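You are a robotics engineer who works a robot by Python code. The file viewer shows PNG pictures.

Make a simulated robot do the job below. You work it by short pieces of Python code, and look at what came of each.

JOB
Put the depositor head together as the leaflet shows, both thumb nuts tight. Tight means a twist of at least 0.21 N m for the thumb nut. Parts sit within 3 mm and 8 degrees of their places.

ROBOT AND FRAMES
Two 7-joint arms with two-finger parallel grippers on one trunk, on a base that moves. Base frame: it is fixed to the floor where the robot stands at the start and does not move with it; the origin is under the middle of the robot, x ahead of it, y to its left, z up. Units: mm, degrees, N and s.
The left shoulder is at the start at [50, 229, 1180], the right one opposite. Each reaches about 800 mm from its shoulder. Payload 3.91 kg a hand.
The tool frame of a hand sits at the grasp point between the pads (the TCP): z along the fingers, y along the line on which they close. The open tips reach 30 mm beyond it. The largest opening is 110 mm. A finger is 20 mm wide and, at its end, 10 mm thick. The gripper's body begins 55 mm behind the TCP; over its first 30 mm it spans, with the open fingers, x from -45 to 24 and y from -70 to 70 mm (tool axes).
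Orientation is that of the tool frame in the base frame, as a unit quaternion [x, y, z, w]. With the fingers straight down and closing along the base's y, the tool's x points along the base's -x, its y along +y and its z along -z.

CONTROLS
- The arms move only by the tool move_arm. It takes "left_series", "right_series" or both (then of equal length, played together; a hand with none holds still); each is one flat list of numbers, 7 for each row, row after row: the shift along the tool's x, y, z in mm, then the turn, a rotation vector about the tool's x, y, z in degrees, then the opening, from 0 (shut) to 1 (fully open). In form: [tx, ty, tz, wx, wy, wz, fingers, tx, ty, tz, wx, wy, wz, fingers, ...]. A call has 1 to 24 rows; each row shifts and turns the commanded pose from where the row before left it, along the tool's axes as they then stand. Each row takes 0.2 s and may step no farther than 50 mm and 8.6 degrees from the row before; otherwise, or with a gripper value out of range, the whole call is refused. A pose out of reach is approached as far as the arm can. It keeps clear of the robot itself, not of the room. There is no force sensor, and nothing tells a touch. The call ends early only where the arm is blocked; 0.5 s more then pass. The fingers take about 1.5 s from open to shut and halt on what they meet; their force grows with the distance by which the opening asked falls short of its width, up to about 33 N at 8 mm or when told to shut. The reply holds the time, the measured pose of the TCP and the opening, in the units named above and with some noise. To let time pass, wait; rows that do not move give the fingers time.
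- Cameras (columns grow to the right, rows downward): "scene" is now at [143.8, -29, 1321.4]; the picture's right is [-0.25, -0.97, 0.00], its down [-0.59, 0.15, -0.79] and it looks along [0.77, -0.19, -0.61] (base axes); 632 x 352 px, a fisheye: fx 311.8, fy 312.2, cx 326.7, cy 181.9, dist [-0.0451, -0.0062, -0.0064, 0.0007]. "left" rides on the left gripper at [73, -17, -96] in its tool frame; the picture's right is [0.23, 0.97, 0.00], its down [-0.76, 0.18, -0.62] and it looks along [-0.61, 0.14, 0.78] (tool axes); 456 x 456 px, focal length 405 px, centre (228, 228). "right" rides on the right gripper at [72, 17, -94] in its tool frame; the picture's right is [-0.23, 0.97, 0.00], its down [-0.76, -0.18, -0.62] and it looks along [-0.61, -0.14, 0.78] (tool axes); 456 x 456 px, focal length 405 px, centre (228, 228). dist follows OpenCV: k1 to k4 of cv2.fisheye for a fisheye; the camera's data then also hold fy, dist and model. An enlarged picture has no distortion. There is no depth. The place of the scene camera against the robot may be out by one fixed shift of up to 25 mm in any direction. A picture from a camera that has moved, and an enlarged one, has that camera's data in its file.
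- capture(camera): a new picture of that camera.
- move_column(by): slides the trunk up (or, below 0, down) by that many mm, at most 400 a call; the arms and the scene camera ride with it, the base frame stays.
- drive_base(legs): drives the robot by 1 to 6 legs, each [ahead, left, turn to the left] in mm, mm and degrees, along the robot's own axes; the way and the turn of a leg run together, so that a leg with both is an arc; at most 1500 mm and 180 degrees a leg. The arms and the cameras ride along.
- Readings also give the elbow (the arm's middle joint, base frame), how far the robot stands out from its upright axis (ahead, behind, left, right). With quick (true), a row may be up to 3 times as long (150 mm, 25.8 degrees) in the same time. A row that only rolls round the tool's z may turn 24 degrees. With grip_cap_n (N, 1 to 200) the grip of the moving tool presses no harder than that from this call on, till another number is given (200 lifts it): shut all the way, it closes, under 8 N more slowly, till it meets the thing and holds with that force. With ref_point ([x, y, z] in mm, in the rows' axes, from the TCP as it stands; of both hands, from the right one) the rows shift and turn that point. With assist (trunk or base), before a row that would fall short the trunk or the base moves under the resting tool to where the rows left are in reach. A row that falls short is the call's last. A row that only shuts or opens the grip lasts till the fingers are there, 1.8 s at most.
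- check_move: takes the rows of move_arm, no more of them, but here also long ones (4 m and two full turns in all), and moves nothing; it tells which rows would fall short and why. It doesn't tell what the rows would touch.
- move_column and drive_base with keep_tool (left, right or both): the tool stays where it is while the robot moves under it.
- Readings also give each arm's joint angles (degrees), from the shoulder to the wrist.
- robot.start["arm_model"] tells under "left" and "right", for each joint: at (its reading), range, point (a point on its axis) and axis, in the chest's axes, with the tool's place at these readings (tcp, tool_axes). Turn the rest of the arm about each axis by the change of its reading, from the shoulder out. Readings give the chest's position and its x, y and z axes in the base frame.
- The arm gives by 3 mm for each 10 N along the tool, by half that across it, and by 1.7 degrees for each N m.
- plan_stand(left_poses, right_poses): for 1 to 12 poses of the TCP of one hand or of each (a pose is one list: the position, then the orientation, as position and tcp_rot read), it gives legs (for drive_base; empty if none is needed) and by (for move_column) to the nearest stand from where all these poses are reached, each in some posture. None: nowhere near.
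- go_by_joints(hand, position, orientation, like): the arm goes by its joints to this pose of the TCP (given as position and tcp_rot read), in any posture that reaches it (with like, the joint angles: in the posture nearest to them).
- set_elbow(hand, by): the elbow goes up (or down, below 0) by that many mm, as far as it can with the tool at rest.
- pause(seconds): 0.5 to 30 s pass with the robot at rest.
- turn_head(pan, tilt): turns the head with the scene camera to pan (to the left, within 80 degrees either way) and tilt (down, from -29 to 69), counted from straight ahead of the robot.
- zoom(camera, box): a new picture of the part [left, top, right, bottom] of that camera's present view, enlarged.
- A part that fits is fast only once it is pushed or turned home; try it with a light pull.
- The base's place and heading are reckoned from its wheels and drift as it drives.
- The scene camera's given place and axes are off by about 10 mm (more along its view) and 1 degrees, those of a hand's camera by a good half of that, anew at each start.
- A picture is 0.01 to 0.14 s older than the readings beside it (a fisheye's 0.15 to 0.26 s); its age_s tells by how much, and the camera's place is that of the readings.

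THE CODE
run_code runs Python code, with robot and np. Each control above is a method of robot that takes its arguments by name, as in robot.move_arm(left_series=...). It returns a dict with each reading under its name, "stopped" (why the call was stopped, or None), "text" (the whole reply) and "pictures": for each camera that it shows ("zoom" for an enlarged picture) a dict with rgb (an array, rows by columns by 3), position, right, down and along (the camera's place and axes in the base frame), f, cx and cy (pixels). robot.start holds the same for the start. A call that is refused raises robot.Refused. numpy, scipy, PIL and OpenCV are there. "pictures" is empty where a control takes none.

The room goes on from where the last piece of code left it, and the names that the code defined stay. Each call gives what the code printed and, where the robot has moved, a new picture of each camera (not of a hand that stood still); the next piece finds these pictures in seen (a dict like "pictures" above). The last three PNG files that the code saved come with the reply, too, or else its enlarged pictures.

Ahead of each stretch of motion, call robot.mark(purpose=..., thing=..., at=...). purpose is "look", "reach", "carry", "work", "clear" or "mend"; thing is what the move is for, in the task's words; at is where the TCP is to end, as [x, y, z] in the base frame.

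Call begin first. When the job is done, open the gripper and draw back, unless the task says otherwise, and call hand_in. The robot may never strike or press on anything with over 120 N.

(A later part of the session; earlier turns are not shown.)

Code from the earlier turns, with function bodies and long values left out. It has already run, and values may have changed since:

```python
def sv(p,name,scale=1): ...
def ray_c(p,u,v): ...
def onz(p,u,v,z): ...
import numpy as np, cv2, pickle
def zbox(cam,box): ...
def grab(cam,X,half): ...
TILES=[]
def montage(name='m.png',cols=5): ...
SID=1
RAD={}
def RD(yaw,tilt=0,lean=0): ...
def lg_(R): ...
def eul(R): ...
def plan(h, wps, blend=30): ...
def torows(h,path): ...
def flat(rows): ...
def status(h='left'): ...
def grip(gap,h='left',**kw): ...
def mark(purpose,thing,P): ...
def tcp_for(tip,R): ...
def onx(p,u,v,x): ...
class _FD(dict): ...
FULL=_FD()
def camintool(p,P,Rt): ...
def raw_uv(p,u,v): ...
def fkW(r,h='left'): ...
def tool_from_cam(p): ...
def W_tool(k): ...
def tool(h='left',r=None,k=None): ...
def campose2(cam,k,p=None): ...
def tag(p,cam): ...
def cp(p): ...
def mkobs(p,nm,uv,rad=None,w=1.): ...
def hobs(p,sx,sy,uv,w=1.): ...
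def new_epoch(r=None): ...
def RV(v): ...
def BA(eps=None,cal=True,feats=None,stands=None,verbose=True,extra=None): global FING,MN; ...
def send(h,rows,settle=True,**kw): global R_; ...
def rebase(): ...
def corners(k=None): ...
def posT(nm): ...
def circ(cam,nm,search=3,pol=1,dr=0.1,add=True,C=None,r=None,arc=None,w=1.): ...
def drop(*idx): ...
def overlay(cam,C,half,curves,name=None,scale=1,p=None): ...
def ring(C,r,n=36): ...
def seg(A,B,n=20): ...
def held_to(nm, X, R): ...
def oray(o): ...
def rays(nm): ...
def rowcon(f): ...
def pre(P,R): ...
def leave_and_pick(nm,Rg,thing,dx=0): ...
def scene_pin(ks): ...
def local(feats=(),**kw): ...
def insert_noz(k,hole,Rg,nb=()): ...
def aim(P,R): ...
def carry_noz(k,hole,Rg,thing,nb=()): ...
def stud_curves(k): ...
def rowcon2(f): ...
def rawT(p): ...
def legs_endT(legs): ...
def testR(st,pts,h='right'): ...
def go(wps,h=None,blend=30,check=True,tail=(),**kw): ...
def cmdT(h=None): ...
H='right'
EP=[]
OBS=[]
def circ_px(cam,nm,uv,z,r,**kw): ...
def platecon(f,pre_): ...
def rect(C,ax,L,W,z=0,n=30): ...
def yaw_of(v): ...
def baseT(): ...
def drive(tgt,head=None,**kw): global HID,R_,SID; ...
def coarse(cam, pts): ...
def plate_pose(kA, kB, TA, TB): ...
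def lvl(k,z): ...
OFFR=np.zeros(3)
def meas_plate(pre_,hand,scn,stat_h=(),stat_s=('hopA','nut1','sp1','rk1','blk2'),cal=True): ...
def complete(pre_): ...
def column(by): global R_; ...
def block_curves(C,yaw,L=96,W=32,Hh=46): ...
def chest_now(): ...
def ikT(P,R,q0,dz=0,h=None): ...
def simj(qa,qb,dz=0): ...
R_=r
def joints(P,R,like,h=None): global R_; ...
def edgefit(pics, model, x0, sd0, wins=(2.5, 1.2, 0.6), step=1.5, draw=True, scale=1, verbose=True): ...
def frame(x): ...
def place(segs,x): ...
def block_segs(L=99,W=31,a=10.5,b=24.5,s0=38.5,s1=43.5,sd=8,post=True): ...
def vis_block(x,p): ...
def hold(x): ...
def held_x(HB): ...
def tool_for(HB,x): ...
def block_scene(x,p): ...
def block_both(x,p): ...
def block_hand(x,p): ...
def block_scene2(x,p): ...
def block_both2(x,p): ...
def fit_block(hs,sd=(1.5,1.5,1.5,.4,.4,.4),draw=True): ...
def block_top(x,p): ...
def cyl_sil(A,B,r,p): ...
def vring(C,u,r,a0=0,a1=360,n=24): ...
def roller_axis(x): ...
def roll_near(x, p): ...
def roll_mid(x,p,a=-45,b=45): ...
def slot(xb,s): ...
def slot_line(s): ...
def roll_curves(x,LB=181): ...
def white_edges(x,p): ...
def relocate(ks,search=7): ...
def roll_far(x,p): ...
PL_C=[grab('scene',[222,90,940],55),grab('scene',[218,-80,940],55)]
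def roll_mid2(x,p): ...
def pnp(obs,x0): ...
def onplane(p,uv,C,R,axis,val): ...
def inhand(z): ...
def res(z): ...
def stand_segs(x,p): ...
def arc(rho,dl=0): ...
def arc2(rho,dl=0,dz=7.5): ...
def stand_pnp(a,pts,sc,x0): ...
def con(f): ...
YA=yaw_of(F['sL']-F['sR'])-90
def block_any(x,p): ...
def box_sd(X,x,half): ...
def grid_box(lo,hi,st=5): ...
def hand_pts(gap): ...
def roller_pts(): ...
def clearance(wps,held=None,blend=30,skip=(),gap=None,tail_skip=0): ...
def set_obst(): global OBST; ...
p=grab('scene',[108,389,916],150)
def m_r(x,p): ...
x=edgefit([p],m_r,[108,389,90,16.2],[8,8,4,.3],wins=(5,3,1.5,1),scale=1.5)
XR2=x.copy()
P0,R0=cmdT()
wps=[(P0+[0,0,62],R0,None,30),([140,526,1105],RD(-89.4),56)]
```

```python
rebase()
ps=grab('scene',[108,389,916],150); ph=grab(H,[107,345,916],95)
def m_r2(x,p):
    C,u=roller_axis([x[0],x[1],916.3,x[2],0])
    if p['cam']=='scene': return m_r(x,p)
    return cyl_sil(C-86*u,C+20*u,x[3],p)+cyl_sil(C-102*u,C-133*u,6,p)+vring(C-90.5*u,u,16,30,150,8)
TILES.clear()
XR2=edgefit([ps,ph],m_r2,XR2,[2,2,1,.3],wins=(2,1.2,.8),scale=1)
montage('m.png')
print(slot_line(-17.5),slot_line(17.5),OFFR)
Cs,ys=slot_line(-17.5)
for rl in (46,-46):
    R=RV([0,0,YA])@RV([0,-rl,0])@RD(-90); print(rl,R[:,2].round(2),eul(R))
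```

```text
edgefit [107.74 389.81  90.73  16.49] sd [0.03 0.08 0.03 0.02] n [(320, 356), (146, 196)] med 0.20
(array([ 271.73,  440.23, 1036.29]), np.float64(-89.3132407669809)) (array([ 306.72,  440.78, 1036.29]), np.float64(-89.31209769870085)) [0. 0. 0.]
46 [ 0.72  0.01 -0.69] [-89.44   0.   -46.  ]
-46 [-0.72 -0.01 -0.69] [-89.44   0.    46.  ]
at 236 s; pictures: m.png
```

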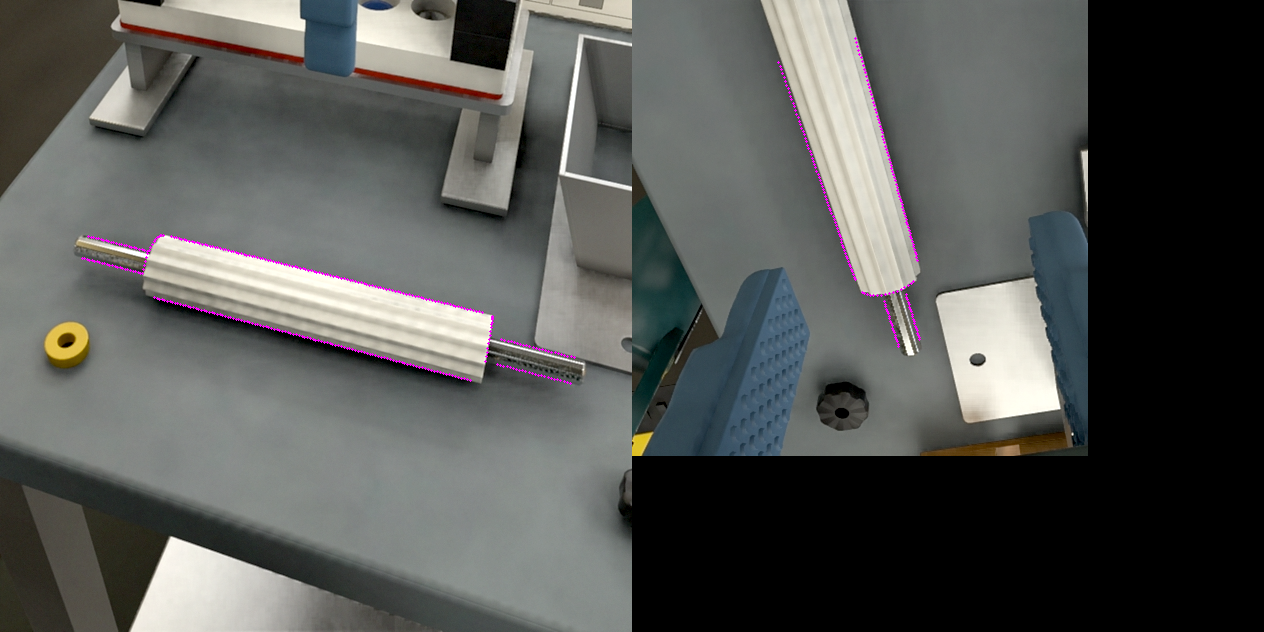

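```python
Rg=RD(XR2[2]-180); Pg=np.array([XR2[0],XR2[1],938.6])
wps=[(Pg+[0,0,55],Rg,56),(Pg,Rg,56,22)]
clearance(wps)
mark('reach','white roller',Pg)
go(wps,tail=[0])
local()
p=grab('scene',[108,389,916],150); sv(p,'m.png',1.3)
```

```text
clearance (mm,row of 7): [(('hand', 'table'), (8.6, 7.0))]
ep 60 8 rows; meas-cmd [-0.23 -0.47  0.37] [ 0.04 -0.14  0.02]
t 239.3 at [107.51 389.34 938.97] ypr [-89.25   0.04  -0.14] gap 31.6 q [  94.   58. -105.  124.  -94.   80.   24.] chest z 1175.1 stopped None
Traceback (most recent call last):
  File "code116", line 6, in <module>
    local()
    ~~~~~^^
  File "code36", line 10, in local
    def local(feats=(),**kw): BA(eps=[len(EP)-1],cal=False,feats=list(feats),stands=[],**kw)
                              ~~^^^^^^^^^^^^^^^^^^^^^^^^^^^^^^^^^^^^^^^^^^^^^^^^^^^^^^^^^^^^
IndexError: arrays used as indices must be of integer (or boolean) type
at 239 s; pictures: scene, right
```

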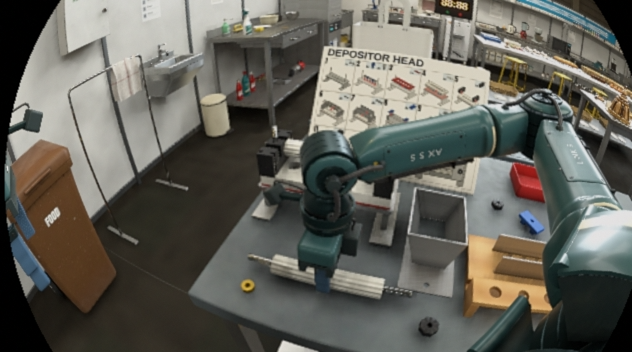

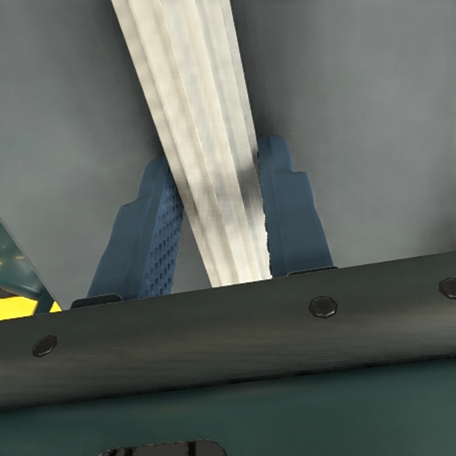

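```python
scene_pin(['hopA','nut1','sp1','rk1']); local()
ps=grab('scene',[108,389,916],150); ph=grab(H,[107,410,916],60)
def m_r3(x,p):
    C,u=roller_axis(x)
    if p['cam']=='scene':
        return cyl_sil(C+45*u,C+86*u,x[5],p)+cyl_sil(C-45*u,C-86*u,x[5],p)+cyl_sil(C+96*u,C+133*u,6,p)+cyl_sil(C-96*u,C-133*u,6,p)+vring(C+90.5*u,u,16,30,150,8)+vring(C-90.5*u,u,16,30,150,8)
    return cyl_sil(C+20*u,C+55*u,x[5],p)
TILES.clear()
xr=edgefit([ps,ph],m_r3,[XR2[0],XR2[1],916.3,XR2[2],0,16.4],[1,1,.3,.5,.2,.2],wins=(2,1.2,.8))
montage('m.png')
HB=hold([*xr[:4],0,0]); print(HB)
xT=lambda i,l,z,roll:[i,l,z,90.69,0,roll]
for rl in(46,-46): print(rl,tool_for(HB,xT(271.7,440.2,1056,rl))[1][:,2])
```

```text
rms 0.06 worst [(60, 's', 'nut1', 0.09), (60, 's', 'rk1', 0.06), (60, 's', 'sp1', 0.05), (60, 's', 'hopA', 0.01)]
tool [107.43 389.38 938.92] [-89.28   0.06  -0.17] sd [0.56 0.56 0.55 0.08 0.08 0.08] dl [ 0.06  0.64  0.12 -0.05 -0.09  0.01] stand [-489.36  134.6    11.75]
edgefit [107.78 389.72 915.22  90.56   0.23  16.46] sd [0.08 0.08 0.12 0.1  0.14 0.03] n [(200, 236), (46, 46)] med 0.12
(array([ 0.32,  0.29, 23.7 ]), array([[ 1.,  0.,  0.],
       [ 0., -1.,  0.],
       [ 0., -0., -1.]]))
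46 [-0.72 -0.01 -0.7 ]
-46 [ 0.72  0.01 -0.69]
at 239 s; pictures: m.png
```

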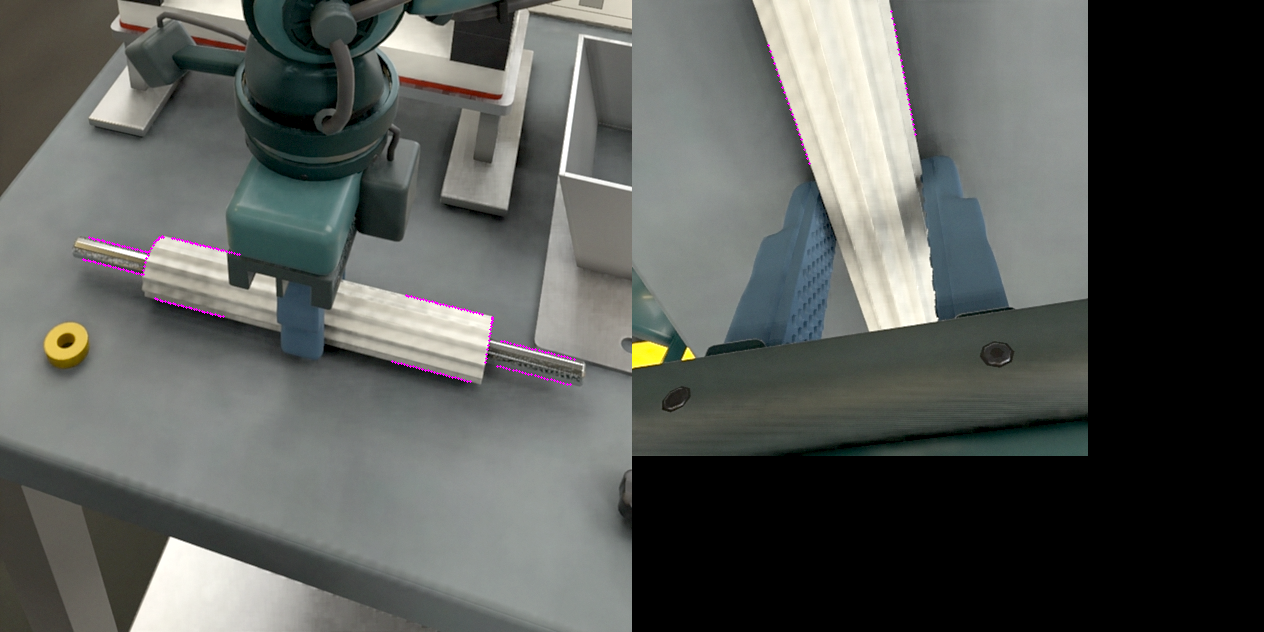

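```python
HB=hold([xr[0],xr[1],915.9,90.68,0,0]); print(HB[0])
def W(x,g=0,v=44): P,R=tool_for(HB,x); return (P,R,g,v)
wps=[W(xT(108,392,985,0),0,35),W(xT(185,440,1066,-38)),W(xT(264,440.2,1058,-46),0,25)]
clearance(wps,held=roller_pts(),gap=32)
q=np.array(R_['right_joint angles'])
for P,R,_ in plan(H,wps): 
    q,e=ikT(P,R,q); print(P.round(),q.round(),round(e,1))
print(robot.check_move(right_series=flat(torows(H,plan(H,wps))))['text'])
```

```text
[ 0.32  0.3  23.02]
clearance (mm,row of 11): [(('held', 'table'), (2.3, 0.2)), (('held', 'blockL'), (5.4, 11.0)), (('held', 'blockR'), (5.4, 11.0)), (('hand', 'table'), (11.9, 0.2)), (('held', 'studL'), (13.9, 11.0)), (('held', 'studR'), (14.7, 11.0)), (('held', 'roller1'), (21.1, 11.0))]
[108. 390. 959.] [  95.   59. -102.  124.  -92.   83.   24.] 0.0
[109. 392. 992.] [ 97.  59. -97. 124. -88.  88.  23.] 0.0
[ 116.  398. 1016.] [ 99.  58. -94. 124. -88.  92.  25.] 0.0
[ 128.  407. 1032.] [101.  55. -94. 124. -93.  96.  27.] 0.0
[ 140.  416. 1047.] [103.  52. -95. 123. -97. 100.  28.] 0.0
[ 153.  426. 1063.] [ 106.   49.  -97.  122. -102.  103.   29.] 0.0
[ 167.  434. 1075.] [ 110.   46. -101.  122. -107.  104.   30.] 0.0
[ 188.  439. 1081.] [ 112.   46. -105.  120. -111.  104.   28.] 0.0
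[ 212.  440. 1078.] [ 111.   47. -106.  118. -116.  102.   25.] 0.0
[ 235.  440. 1075.] [ 111.   49. -108.  116. -120.  101.   22.] 0.0
[ 247.  440. 1074.] [ 110.   49. -109.  115. -122.  100.   21.] 0.0
every row is in reach
at 239 s; pictures: scene
```

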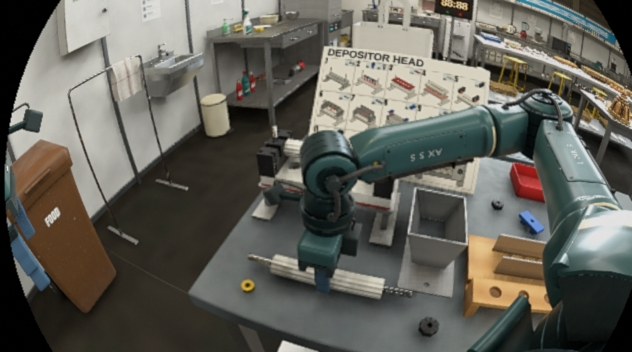

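```python
wps=[W(xT(108,392,985,0),0,35),W(xT(185,440,1069,-38)),W(xT(264,440.2,1060,-46),0,25)]
mark('carry','white roller',W(xT(271.7,440.2,1017,-46))[0])
go(wps)
xh=held_x(HB); print(xh)
overlay('scene',[272,440,1040],165,roll_curves(xh),name='m.png',scale=1.6)
```

```text
ep 61 11 rows; meas-cmd [0.05 3.11 0.66] [-0.23  0.08  0.03]
t 243.1 at [ 247.24  442.77 1076.38] ypr [-89.21  -0.21 -46.08] gap 31.6 q [ 112.   48. -110.  114. -121.   99.   22.] chest z 1174.9 stopped None
[ 264.03  443.26 1060.63   90.72    0.23  -45.92]
at 243 s; pictures: scene, right, m.png
```

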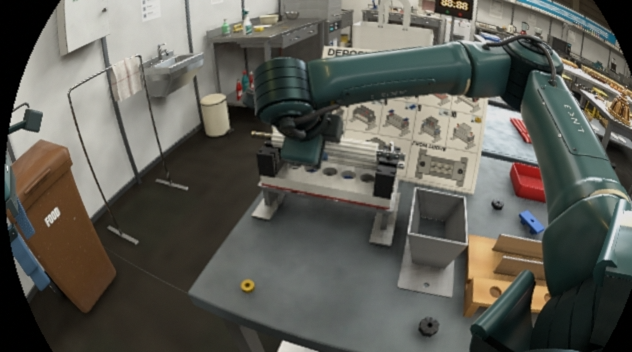

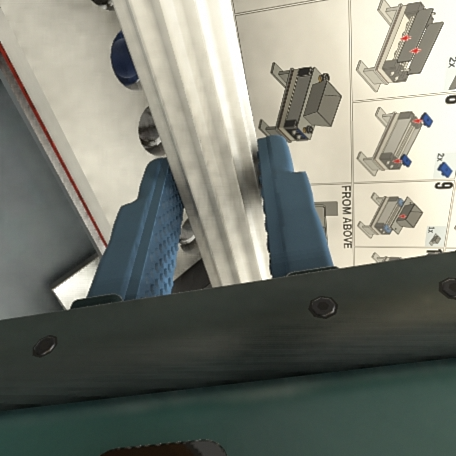

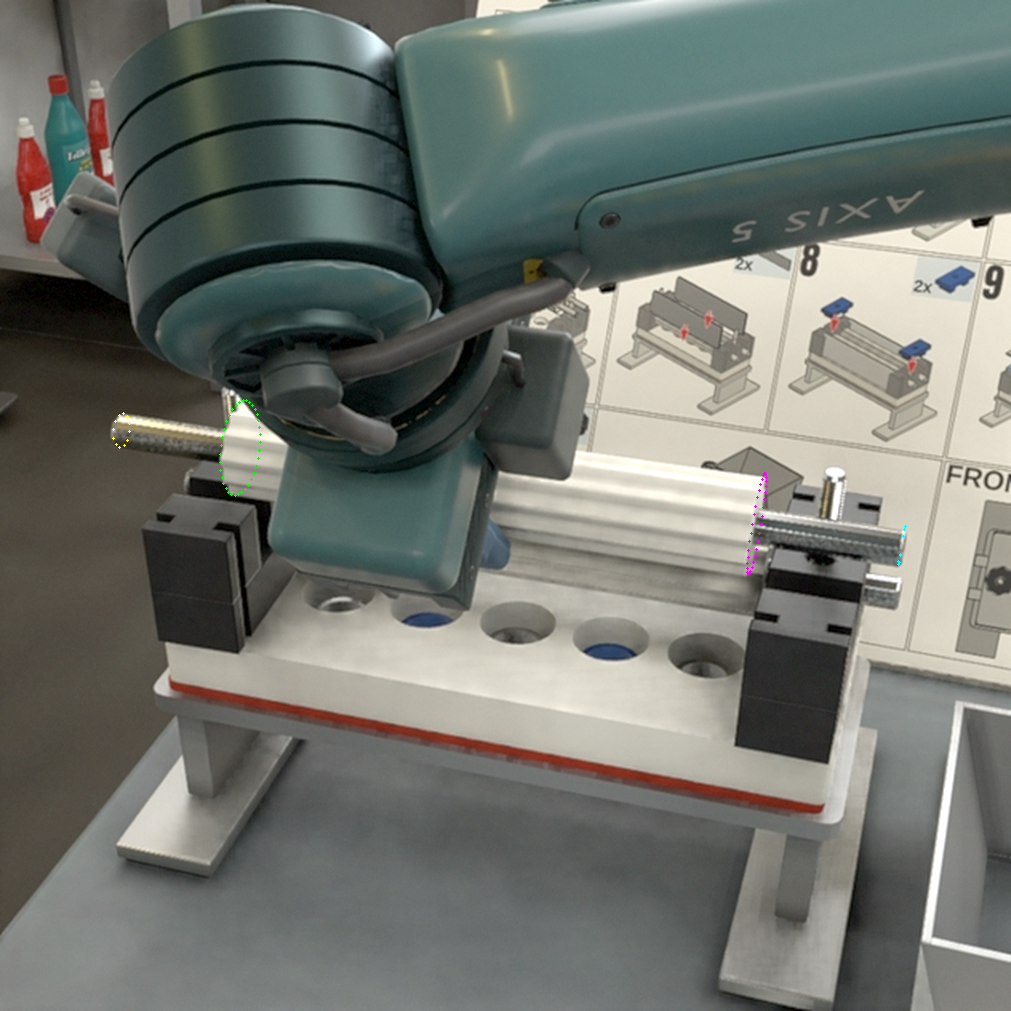

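```python
scene_pin(['hopA','nut1','sp1','rk1','W3','W4','W5']); local()
xh=held_x(HB); print(xh)
C,u=roller_axis(xh)
pL=grab('scene',C+105*u,45); pR=grab('scene',C-90*u,60); ph=grab(H,C+30*u,50)
def m_r4(x,p):
    C,u=roller_axis(x)
    if p is pL: return cyl_sil(C+96*u,C+133*u,6,p)+vring(C+90.5*u,u,16,-40,80,8)
    if p is pR: return cyl_sil(C-40*u,C-86*u,x[5],p)+cyl_sil(C-96*u,C-133*u,6,p)+vring(C-90.5*u,u,16,-40,80,8)
    return cyl_sil(C+20*u,C+55*u,x[5],p)
TILES.clear()
xr=edgefit([pL,pR,ph],m_r4,[*xh[:5],16.4],[1,1,.7,.3,.3,.1],wins=(2,1.2,.8))
montage('m.png')
```

```text
scene W4 rejected [2.1 0.9 0. ]
rms 0.14 worst [(61, 's', 'sp1', 0.22), (61, 's', 'W5', 0.18), (61, 's', 'W3', 0.14), (61, 's', 'hopA', 0.13)]
tool [ 247.28  442.79 1076.37] [-89.22  -0.16 -46.09] sd [0.56 0.55 0.55 0.08 0.08 0.08] dl [ 0.16  0.46 -0.03  0.04  0.02 -0.03] stand [-489.36  134.6    11.75]
[ 264.07  443.29 1060.62   90.71    0.18  -45.92]
edgefit [ 265.43  443.69 1058.69   90.87   -0.07   16.19] sd [0.22 0.11 0.14 0.19 0.11 0.04] n [(64, 64), (117, 124), (40, 46)] med 0.10
at 243 s; pictures: m.png
```

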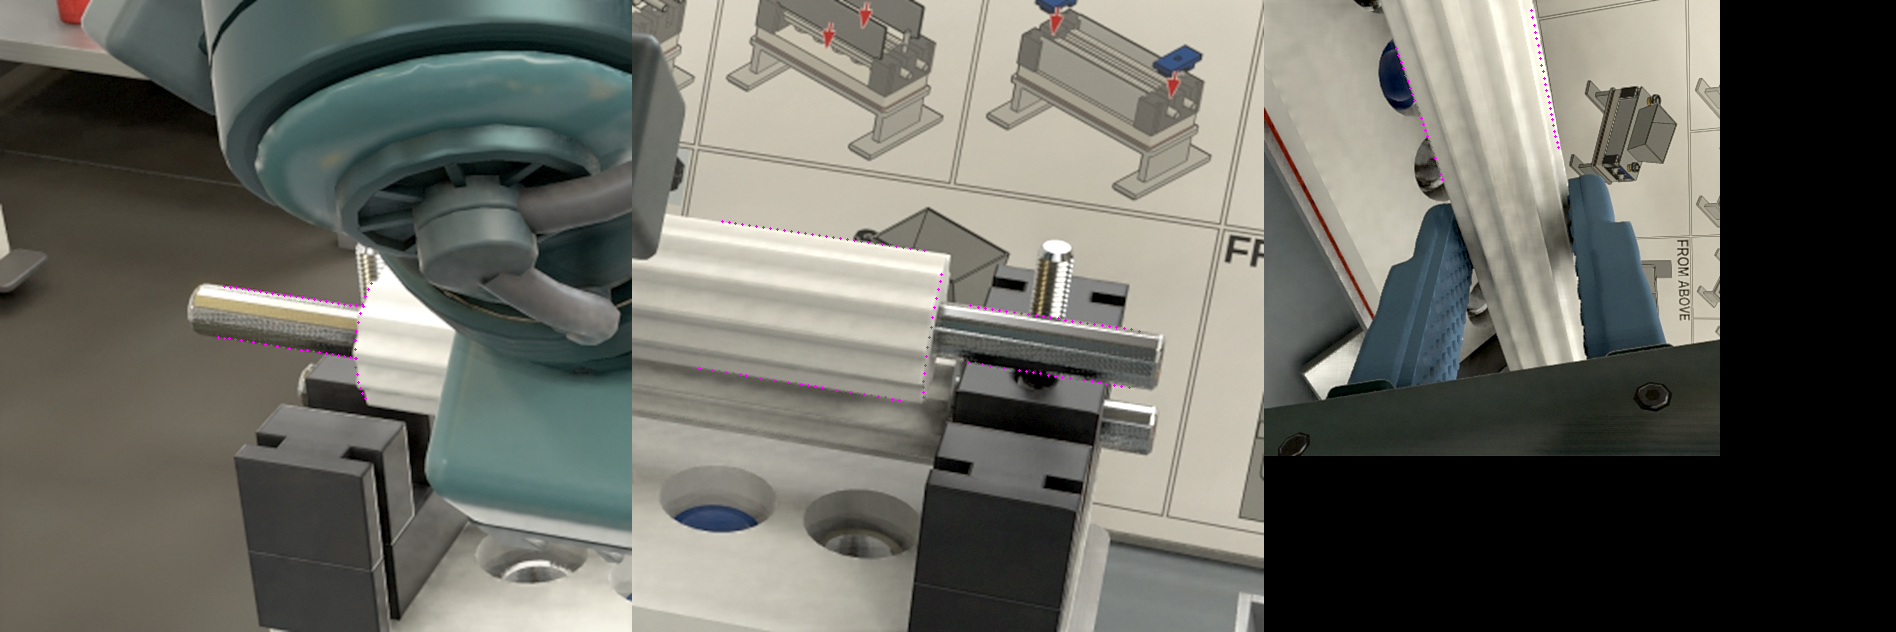

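```python
xe=np.array([264.0,443.55,1059.9,90.75,0.05,-46]); HB=hold(xe); print(HB[0])
P,R=tool_for(HB,xT(271.7,440.25,1054.3,-46)); P,R=aim(P,R)
go([(P,R,0,12)])
scene_pin(['hopA','nut1','sp1','rk1','W3','W5']); local()
xh=held_x(HB); print(xh)
C,u=roller_axis(xh)
pL=grab('scene',C+105*u,45); pR=grab('scene',C-90*u,60)
TILES.clear()
xr=edgefit([pL,pR],m_r4,[*xh[:5],16.2],[.5,1,.5,.15,.15,.1],wins=(2,1.2,.8))
montage('m.png')
```

```text
[ 0.58 -0.26 23.47]
ep 62 1 rows; meas-cmd [2.27 2.96 0.35] [-0.09 -0.04  0.08]
t 244.8 at [ 257.16  439.32 1070.48] ypr [-89.21  -0.21 -46.13] gap 31.6 q [ 111.   49. -111.  114. -122.   98.   20.] chest z 1174.9 stopped None
rms 0.14 worst [(62, 's', 'sp1', 0.21), (62, 's', 'W5', 0.17), (62, 's', 'W3', 0.13), (62, 's', 'hopA', 0.12)]
tool [ 257.22  439.37 1070.48] [-89.19  -0.15 -46.16] sd [0.56 0.55 0.55 0.08 0.08 0.08] dl [-0.5   0.09 -0.42  0.04 -0.05 -0.01] stand [-489.36  134.6    11.75]
[ 273.96  440.14 1054.03   90.78    0.04  -46.07]
edgefit [ 273.73  439.38 1053.72   90.84   -0.03   16.07] sd [0.33 0.12 0.19 0.12 0.07 0.04] n [(60, 64), (118, 124)] med 0.09
at 245 s; pictures: scene, right, m.png
```

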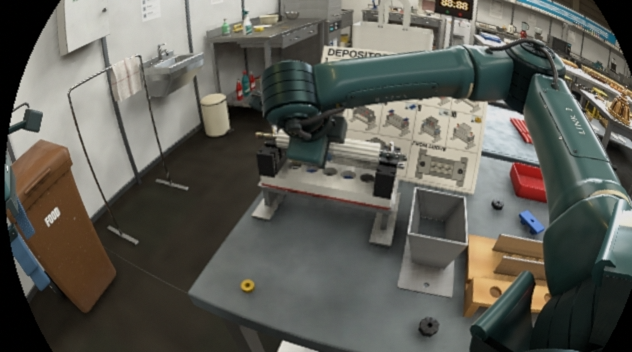

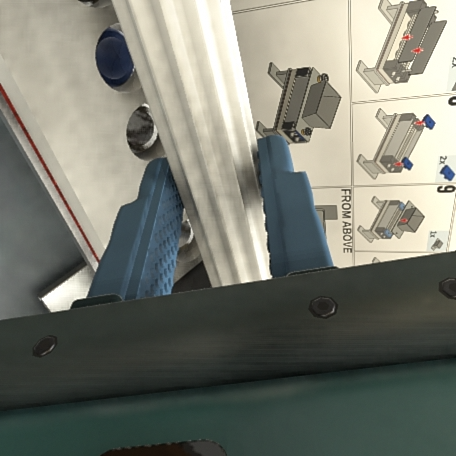

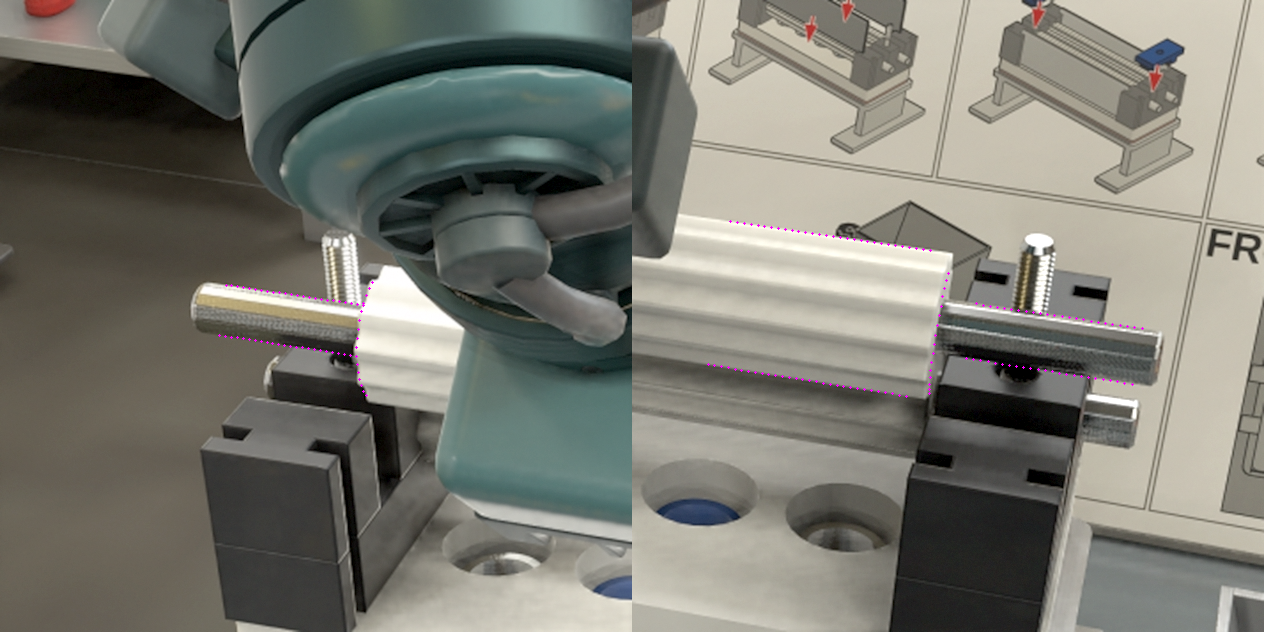

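```python
TILES.clear()
for k in['W2','W3']: circ(H,k,search=3,dr=.03,pol=1,arc=(-10,190))
local()
xh=held_x(HB); print(xh)
montage('m.png')
```

```text
right W2 [290.45 475.52 987.68] d [ 0.56 -0.23] r 14.42
right W3 [290.84 439.3  987.68] d [ 0.54 -0.45] r 14.47
rms 0.12 worst [(62, 's', 'sp1', 0.21), (62, 's', 'W5', 0.17), (62, 's', 'W3', 0.13), (62, 's', 'hopA', 0.12)]
tool [ 257.    439.51 1069.96] [-89.19  -0.14 -46.14] sd [0.23 0.21 0.39 0.08 0.08 0.08] dl [-0.69  0.26 -0.94  0.05 -0.03  0.  ] stand [-489.36  134.6    11.75]
[ 273.74  440.28 1053.51   90.79    0.03  -46.05]
at 245 s; pictures: m.png
```

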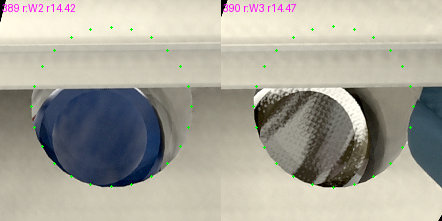

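```python
HB=hold([273.74,439.8,1053.6,90.8,0.0,-46.05])
P1,R1=aim(*tool_for(HB,xT(271.8,440.25,1048,-46))); P2,R2=aim(*tool_for(HB,xT(271.8,440.25,1029,-46)))
mark('carry','white roller',W(xT(271.7,440.2,1017,-46))[0])
go([(P1,R1,0,8),(P2,R2,0,10)],blend=2)
scene_pin(['hopA','nut1','sp1','rk1']); 
TILES.clear()
for k in['W2']: circ(H,k,search=3,dr=.03,pol=1,arc=(-10,190))
local(); xh=held_x(HB); print(xh)
C,u=roller_axis(xh)
pL=grab('scene',C+105*u,45); pR=grab('scene',C-90*u,60)
overlay(None,None,None,roll_curves(xh),p=pL);overlay(None,None,None,roll_curves(xh),p=pR)
montage('m.png')
```

```text
ep 63 4 rows; meas-cmd [1.23 2.03 0.54] [-0.11 -0.05  0.09]
t 246.5 at [ 254.19  438.87 1046.08] ypr [-89.21  -0.25 -46.14] gap 31.6 q [ 109.   49. -112.  114. -125.   96.   23.] chest z 1174.9 stopped None
right W2 [290.09 475.82 987.68] d [0.2  0.08] r 14.53
rms 0.02 worst [(63, 's', 'sp1', 0.03), (63, 's', 'hopA', 0.02), (63, 's', 'nut1', 0.02), (63, 's', 'rk1', 0.01)]
tool [ 254.04  438.73 1045.96] [-89.21  -0.2  -46.15] sd [0.3  0.21 0.45 0.08 0.08 0.08] dl [-0.14 -0.19 -0.04 -0.01 -0.03 -0.02] stand [-489.36  134.6    11.75]
[ 270.78  439.   1029.6    90.77    0.06  -46.06]
at 246 s; pictures: scene, right, m.png
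```

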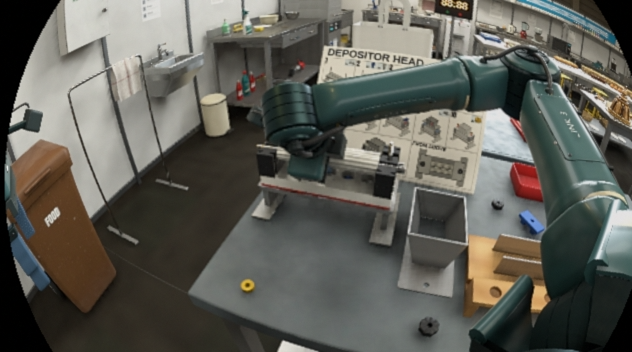

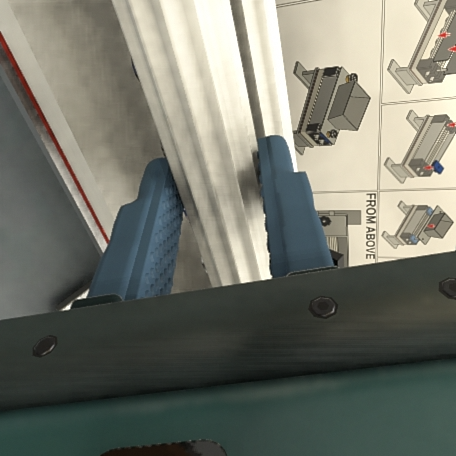

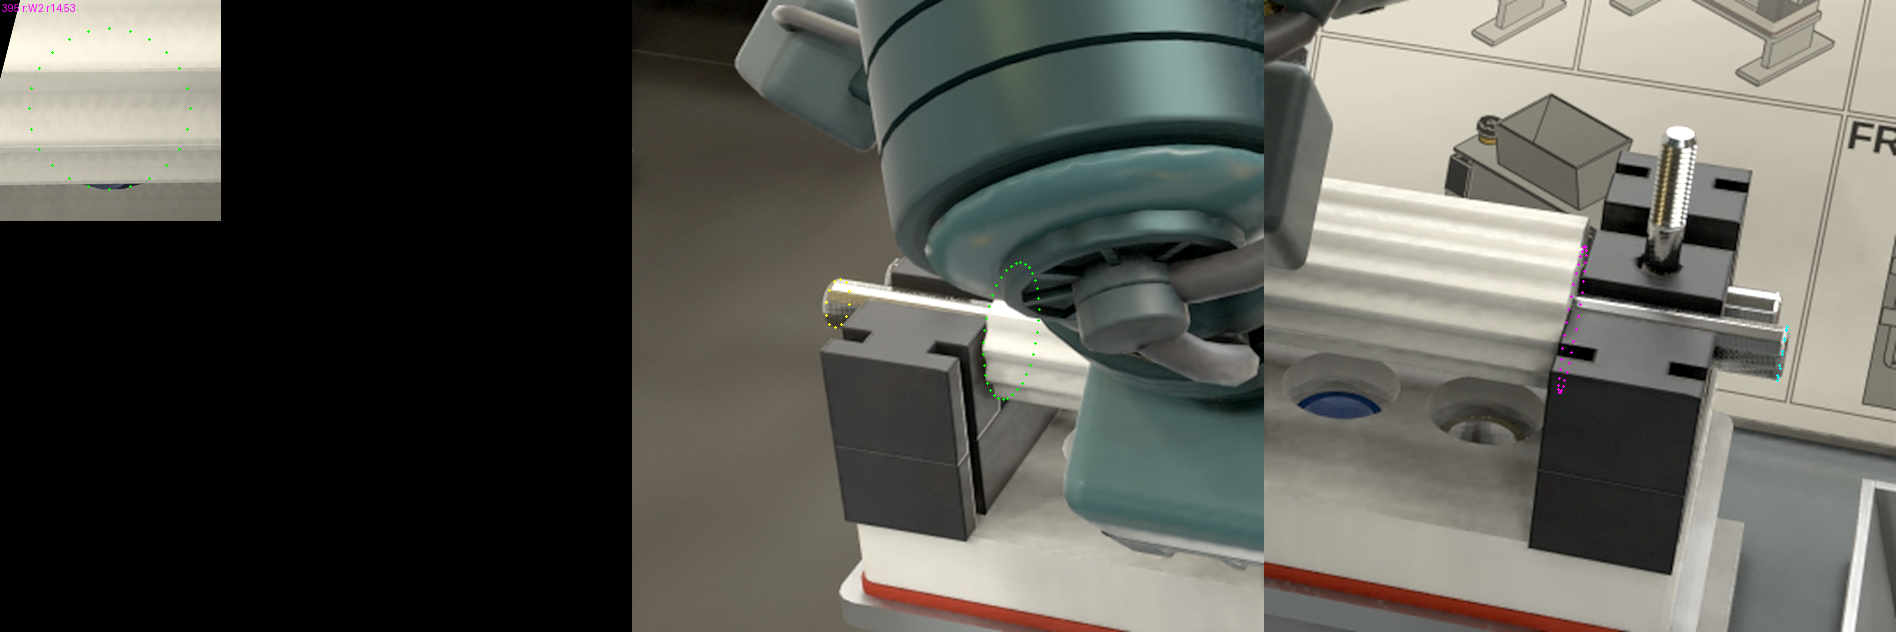

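```python
drop(len(OBS)-1); local(); print(held_x(HB))
P,R=aim(*tool_for(HB,xT(271.6,439.9,1017.0,-46)))
go([(P,R,0,8)])
print(held_x(HB))
mark('clear','white roller',P)
send(H,[[0]*6+[39/110.]]); status(H)
pL=grab('scene',[272,530,1016],50); pR=grab('scene',[272,350,1016],60)
xs=xT(271.73,440.23,1016.4,0)
TILES.clear(); overlay(None,None,None,roll_curves(xs),p=pL);overlay(None,None,None,roll_curves(xs),p=pR)
montage('m.png')
```

```text
rms 0.02 worst [(63, 's', 'sp1', 0.03), (63, 's', 'hopA', 0.02), (63, 's', 'nut1', 0.02), (63, 's', 'rk1', 0.01)]
tool [ 254.2   438.95 1046.01] [-89.21  -0.19 -46.15] sd [0.56 0.55 0.55 0.08 0.08 0.08] dl [ 0.05 -0.01  0.01 -0.   -0.04 -0.02] stand [-489.36  134.6    11.75]
[ 270.94  439.22 1029.65   90.78    0.05  -46.07]
ep 64 3 rows; meas-cmd [-0.62  1.18 -0.  ] [-0.05 -0.   -0.03]
t 248.3 at [ 253.03  438.71 1032.91] ypr [-89.32  -0.19 -46.09] gap 31.6 q [ 108.   49. -114.  114. -125.   95.   25.] chest z 1173.5 stopped None
[ 269.75  438.95 1016.53   90.66    0.05  -46.  ]
t 250.0 at [ 253.87  438.78 1033.85] ypr [-89.33  -0.19 -46.09] gap 38.4 q [ 108.   48. -114.  114. -125.   95.   25.] chest z 1173.5 stopped None
at 250 s; pictures: scene, right, m.png
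```

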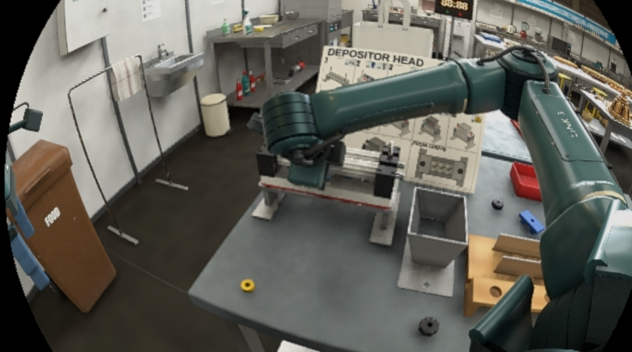

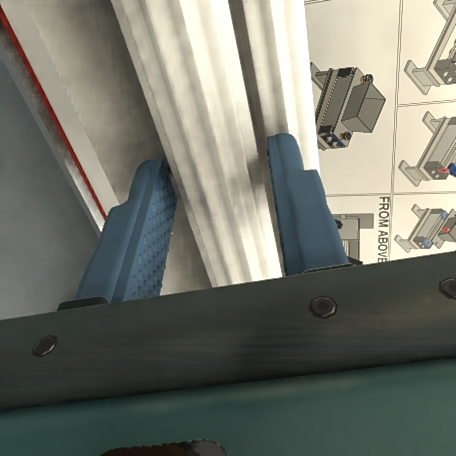

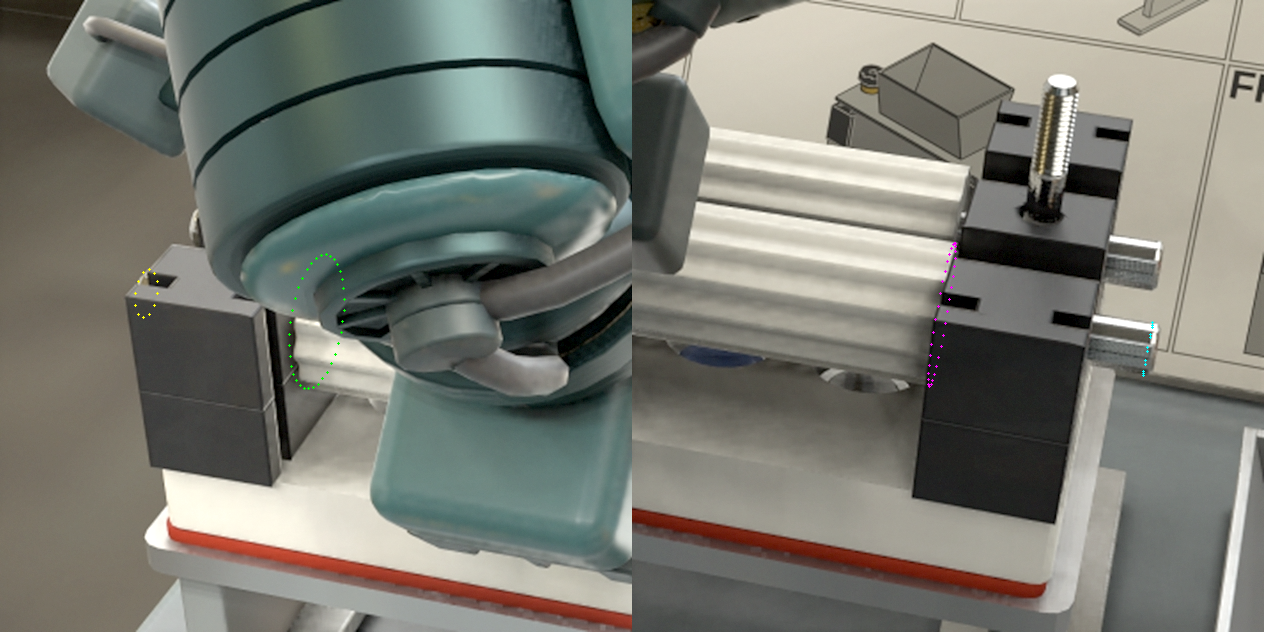

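```python
scene_pin(['hopA','nut1','sp1','rk1']); local()
PL_D=grab('scene',[230,60,940],85)
print(type(PL_C), len(PL_C) if isinstance(PL_C,list) else '')
TILES.clear()
for p in ([PL_D]+(PL_C if isinstance(PL_C,list) else [PL_C])):
    overlay(None,None,None,[[[200,5,950]],[[258,3,950]]],p=p,scale=1.4); print(p['cam'],p['k'],cp(p)['position'])
montage('m.png',2)
sv(zbox('scene',[380,80,470,150]),'l.png',1.5)
```

```text
rms 0.03 worst [(65, 's', 'nut1', 0.04), (65, 's', 'sp1', 0.03), (65, 's', 'rk1', 0.02), (65, 's', 'hopA', 0.01)]
tool [ 254.    438.84 1033.83] [-89.32  -0.14 -46.13] sd [0.56 0.55 0.55 0.08 0.08 0.08] dl [-0.96  0.62 -0.17  0.02 -0.05 -0.07] stand [-489.36  134.6    11.75]
<class 'list'> 2
scene 65 [-175.6   305.37 1318.25]
scene 39 [-173.51  -17.09 1322.44]
scene 39 [-173.51  -17.09 1322.44]
at 250 s; pictures: m.png, l.png
```

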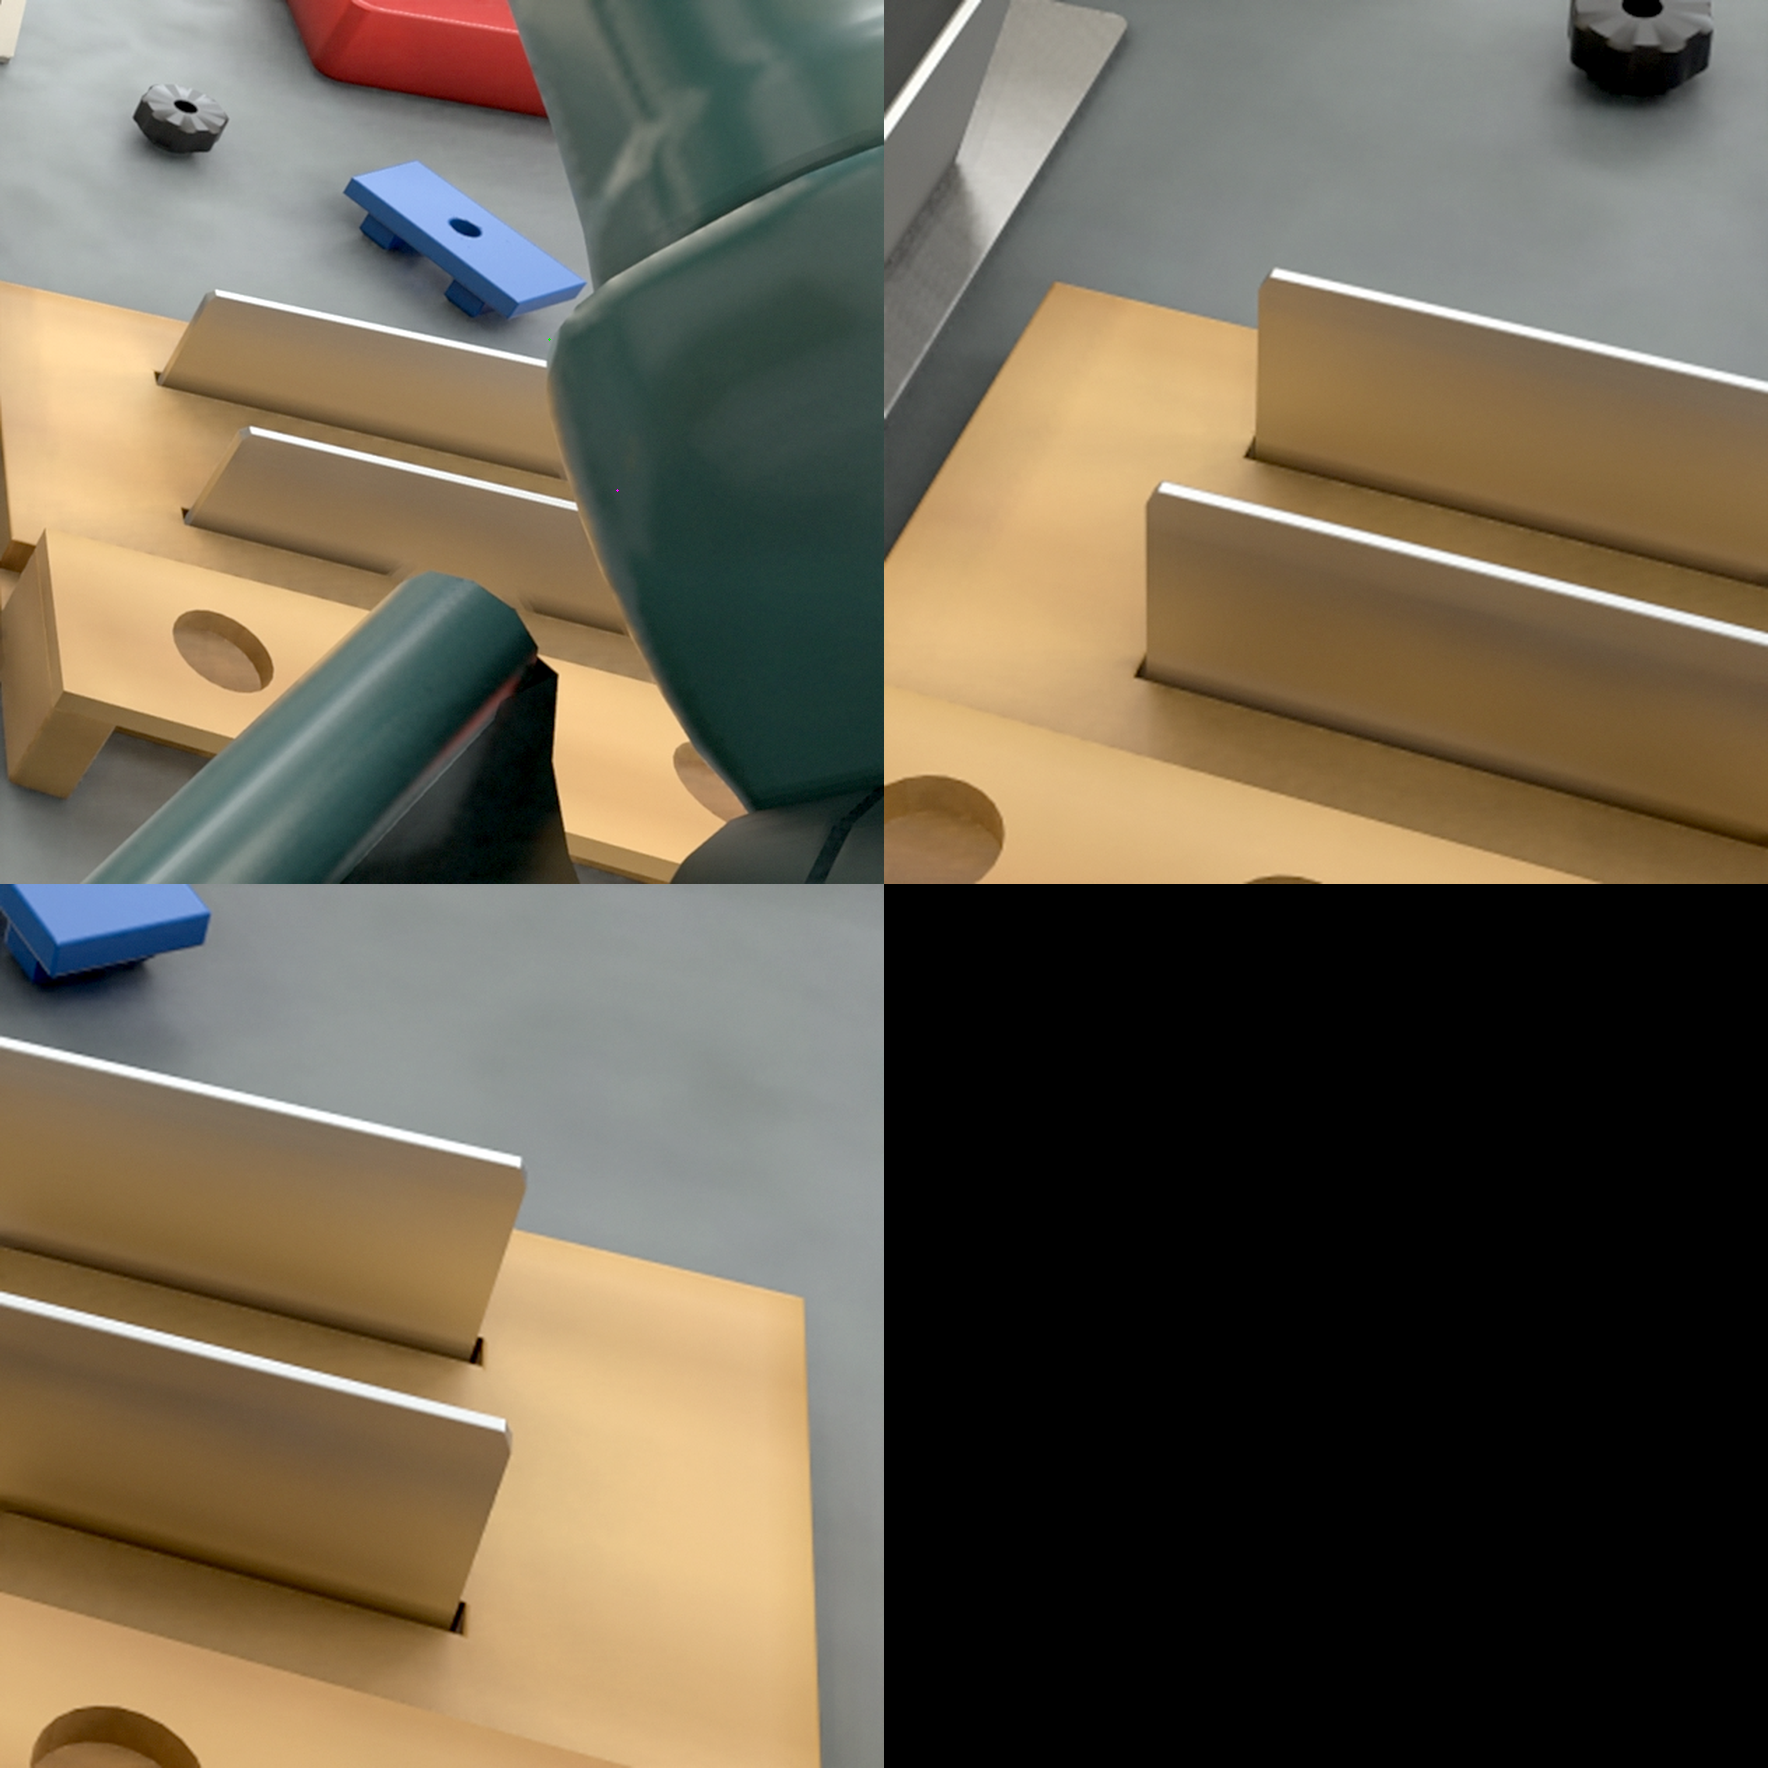

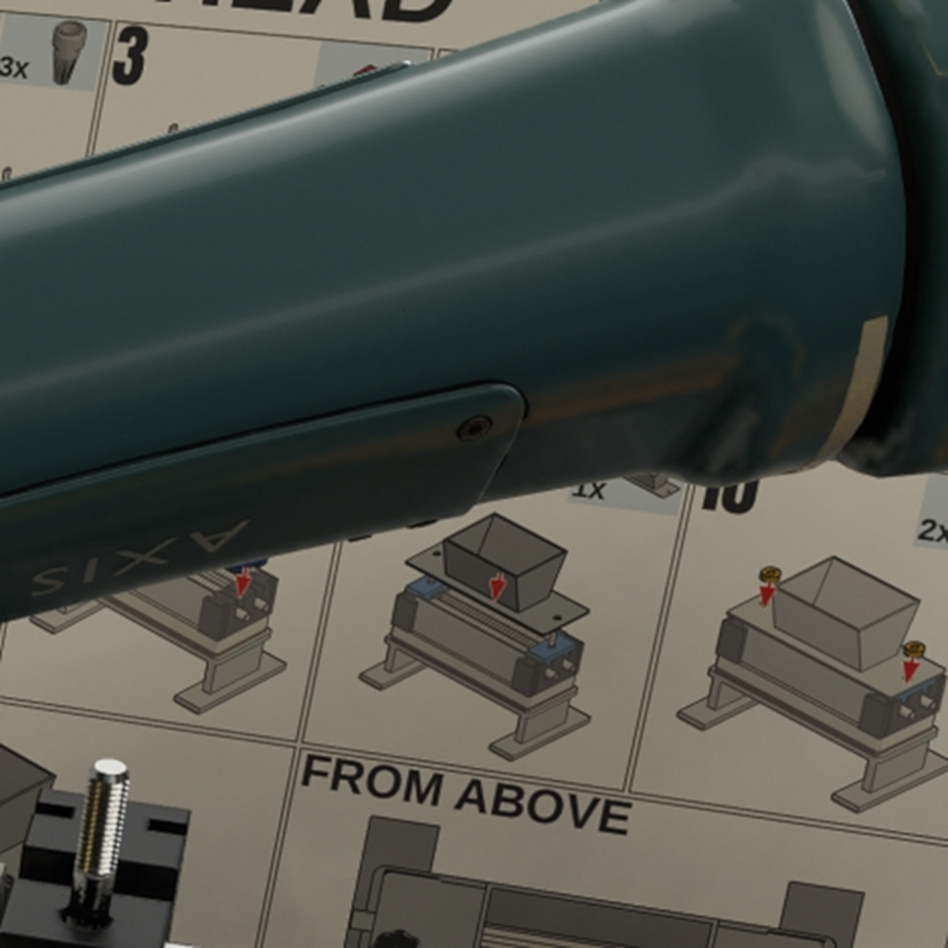

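```python
def tri2(obs):
    A=np.zeros((3,3)); b=np.zeros(3); L=[]
    for p,uv in obs:
        q=cp(p); o=q['position']; d=np.c_[q['right'],q['down'],q['along']]@ray_c(p,*uv); M=np.eye(3)-np.outer(d,d); A+=M; b+=M@o; L.append((M,o))
    X=np.linalg.solve(A,b); return X,[round(float(np.linalg.norm(M@(X-o))),2) for M,o in L]
s=1/1.4
for nm,a,b in[('rear top',(214,296),(388,277)),('front top',(249,433),(274,492)),('rear bot',(163,386),(370,457)),('front bot',(188,524),(262,678))]:
    print(nm,tri2([(PL_D,np.array(a)*s),(PL_C[0],np.array(b)*s)]))
```

```text
rear top (array([236.1 , 103.8 , 959.66]), [0.22, 0.22])
front top (array([180.81, 105.24, 960.09]), [0.02, 0.02])
rear bot (array([232.99, 105.44, 920.36]), [0.21, 0.21])
front bot (array([179.36, 106.97, 919.  ]), [0.03, 0.03])
at 250 s; pictures: none, as the robot has not moved
```

```python
def sp_segs(L,t,hh=36,side=-1,ch=3):
    # body frame: x along the plate, origin top centre; side: face seen (+1 = body +y)
    h=L/2
    return [((-h+ch+1,-t/2,0),(h-ch-1,-t/2,0)),((-h+ch+1,t/2,0),(h-ch-1,t/2,0))]
def m_pl(x,p):
    L,t=x[6],x[7]; h=L/2
    a,b=(-h+4,h-4)
    if p is PL_D: a=h-72
    S=[((a,-t/2,0),(b,-t/2,0)),((a,t/2,0),(b,t/2,0))]
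    if p is PL_D: S+=[((h,-t/2,-5),(h,-t/2,-33))]
    elif p is PL_C[0]: S+=[((h,t/2,-5),(h,t/2,-33))]
    else: S+=[((-h,-t/2,-5),(-h,-t/2,-33))]
    return place(S,x[:6])
TILES.clear(); XP={}
for nm,c0,uvr in[('rear',(236.1,103.8),(520,285)),('front',(180.8,105.2),(504,548))]:
    Rr=onz(cp(PL_C[1]),uvr[0]*s,uvr[1]*s,960); A=np.array([*c0,960]); print(Rr,np.linalg.norm(Rr-A),yaw_of(A-Rr))
    C=(A+Rr)/2+[1.5,0,0]
    XP[nm]=edgefit([PL_D]+PL_C,m_pl,[*C,yaw_of(A-Rr),0,0,np.linalg.norm(Rr-A)+5,3],[1,1,1,.5,.2,4,2,.3],wins=(1.5,1,.6))
montage('m.png',3)
```

```text
[231.22 -91.28 960.  ] 195.14358608527377 88.56807312146827
edgefit [235.3    6.22 959.68  88.64   0.02   0.64 199.62   2.48] sd [0.71 0.15 0.62 0.19 0.16 1.45 0.43 0.09] n [(90, 108), (128, 272), (121, 272)] med 0.06
[176.44 -89.98 960.  ] 195.2303471280544 88.72026299347175
edgefit [179.39   7.32 960.53  88.72  -0.08   1.66 199.05   2.57] sd [0.39 0.12 0.4  0.15 0.16 0.89 0.14 0.07] n [(106, 108), (142, 272), (109, 272)] med 0.06
at 250 s; pictures: m.png
```

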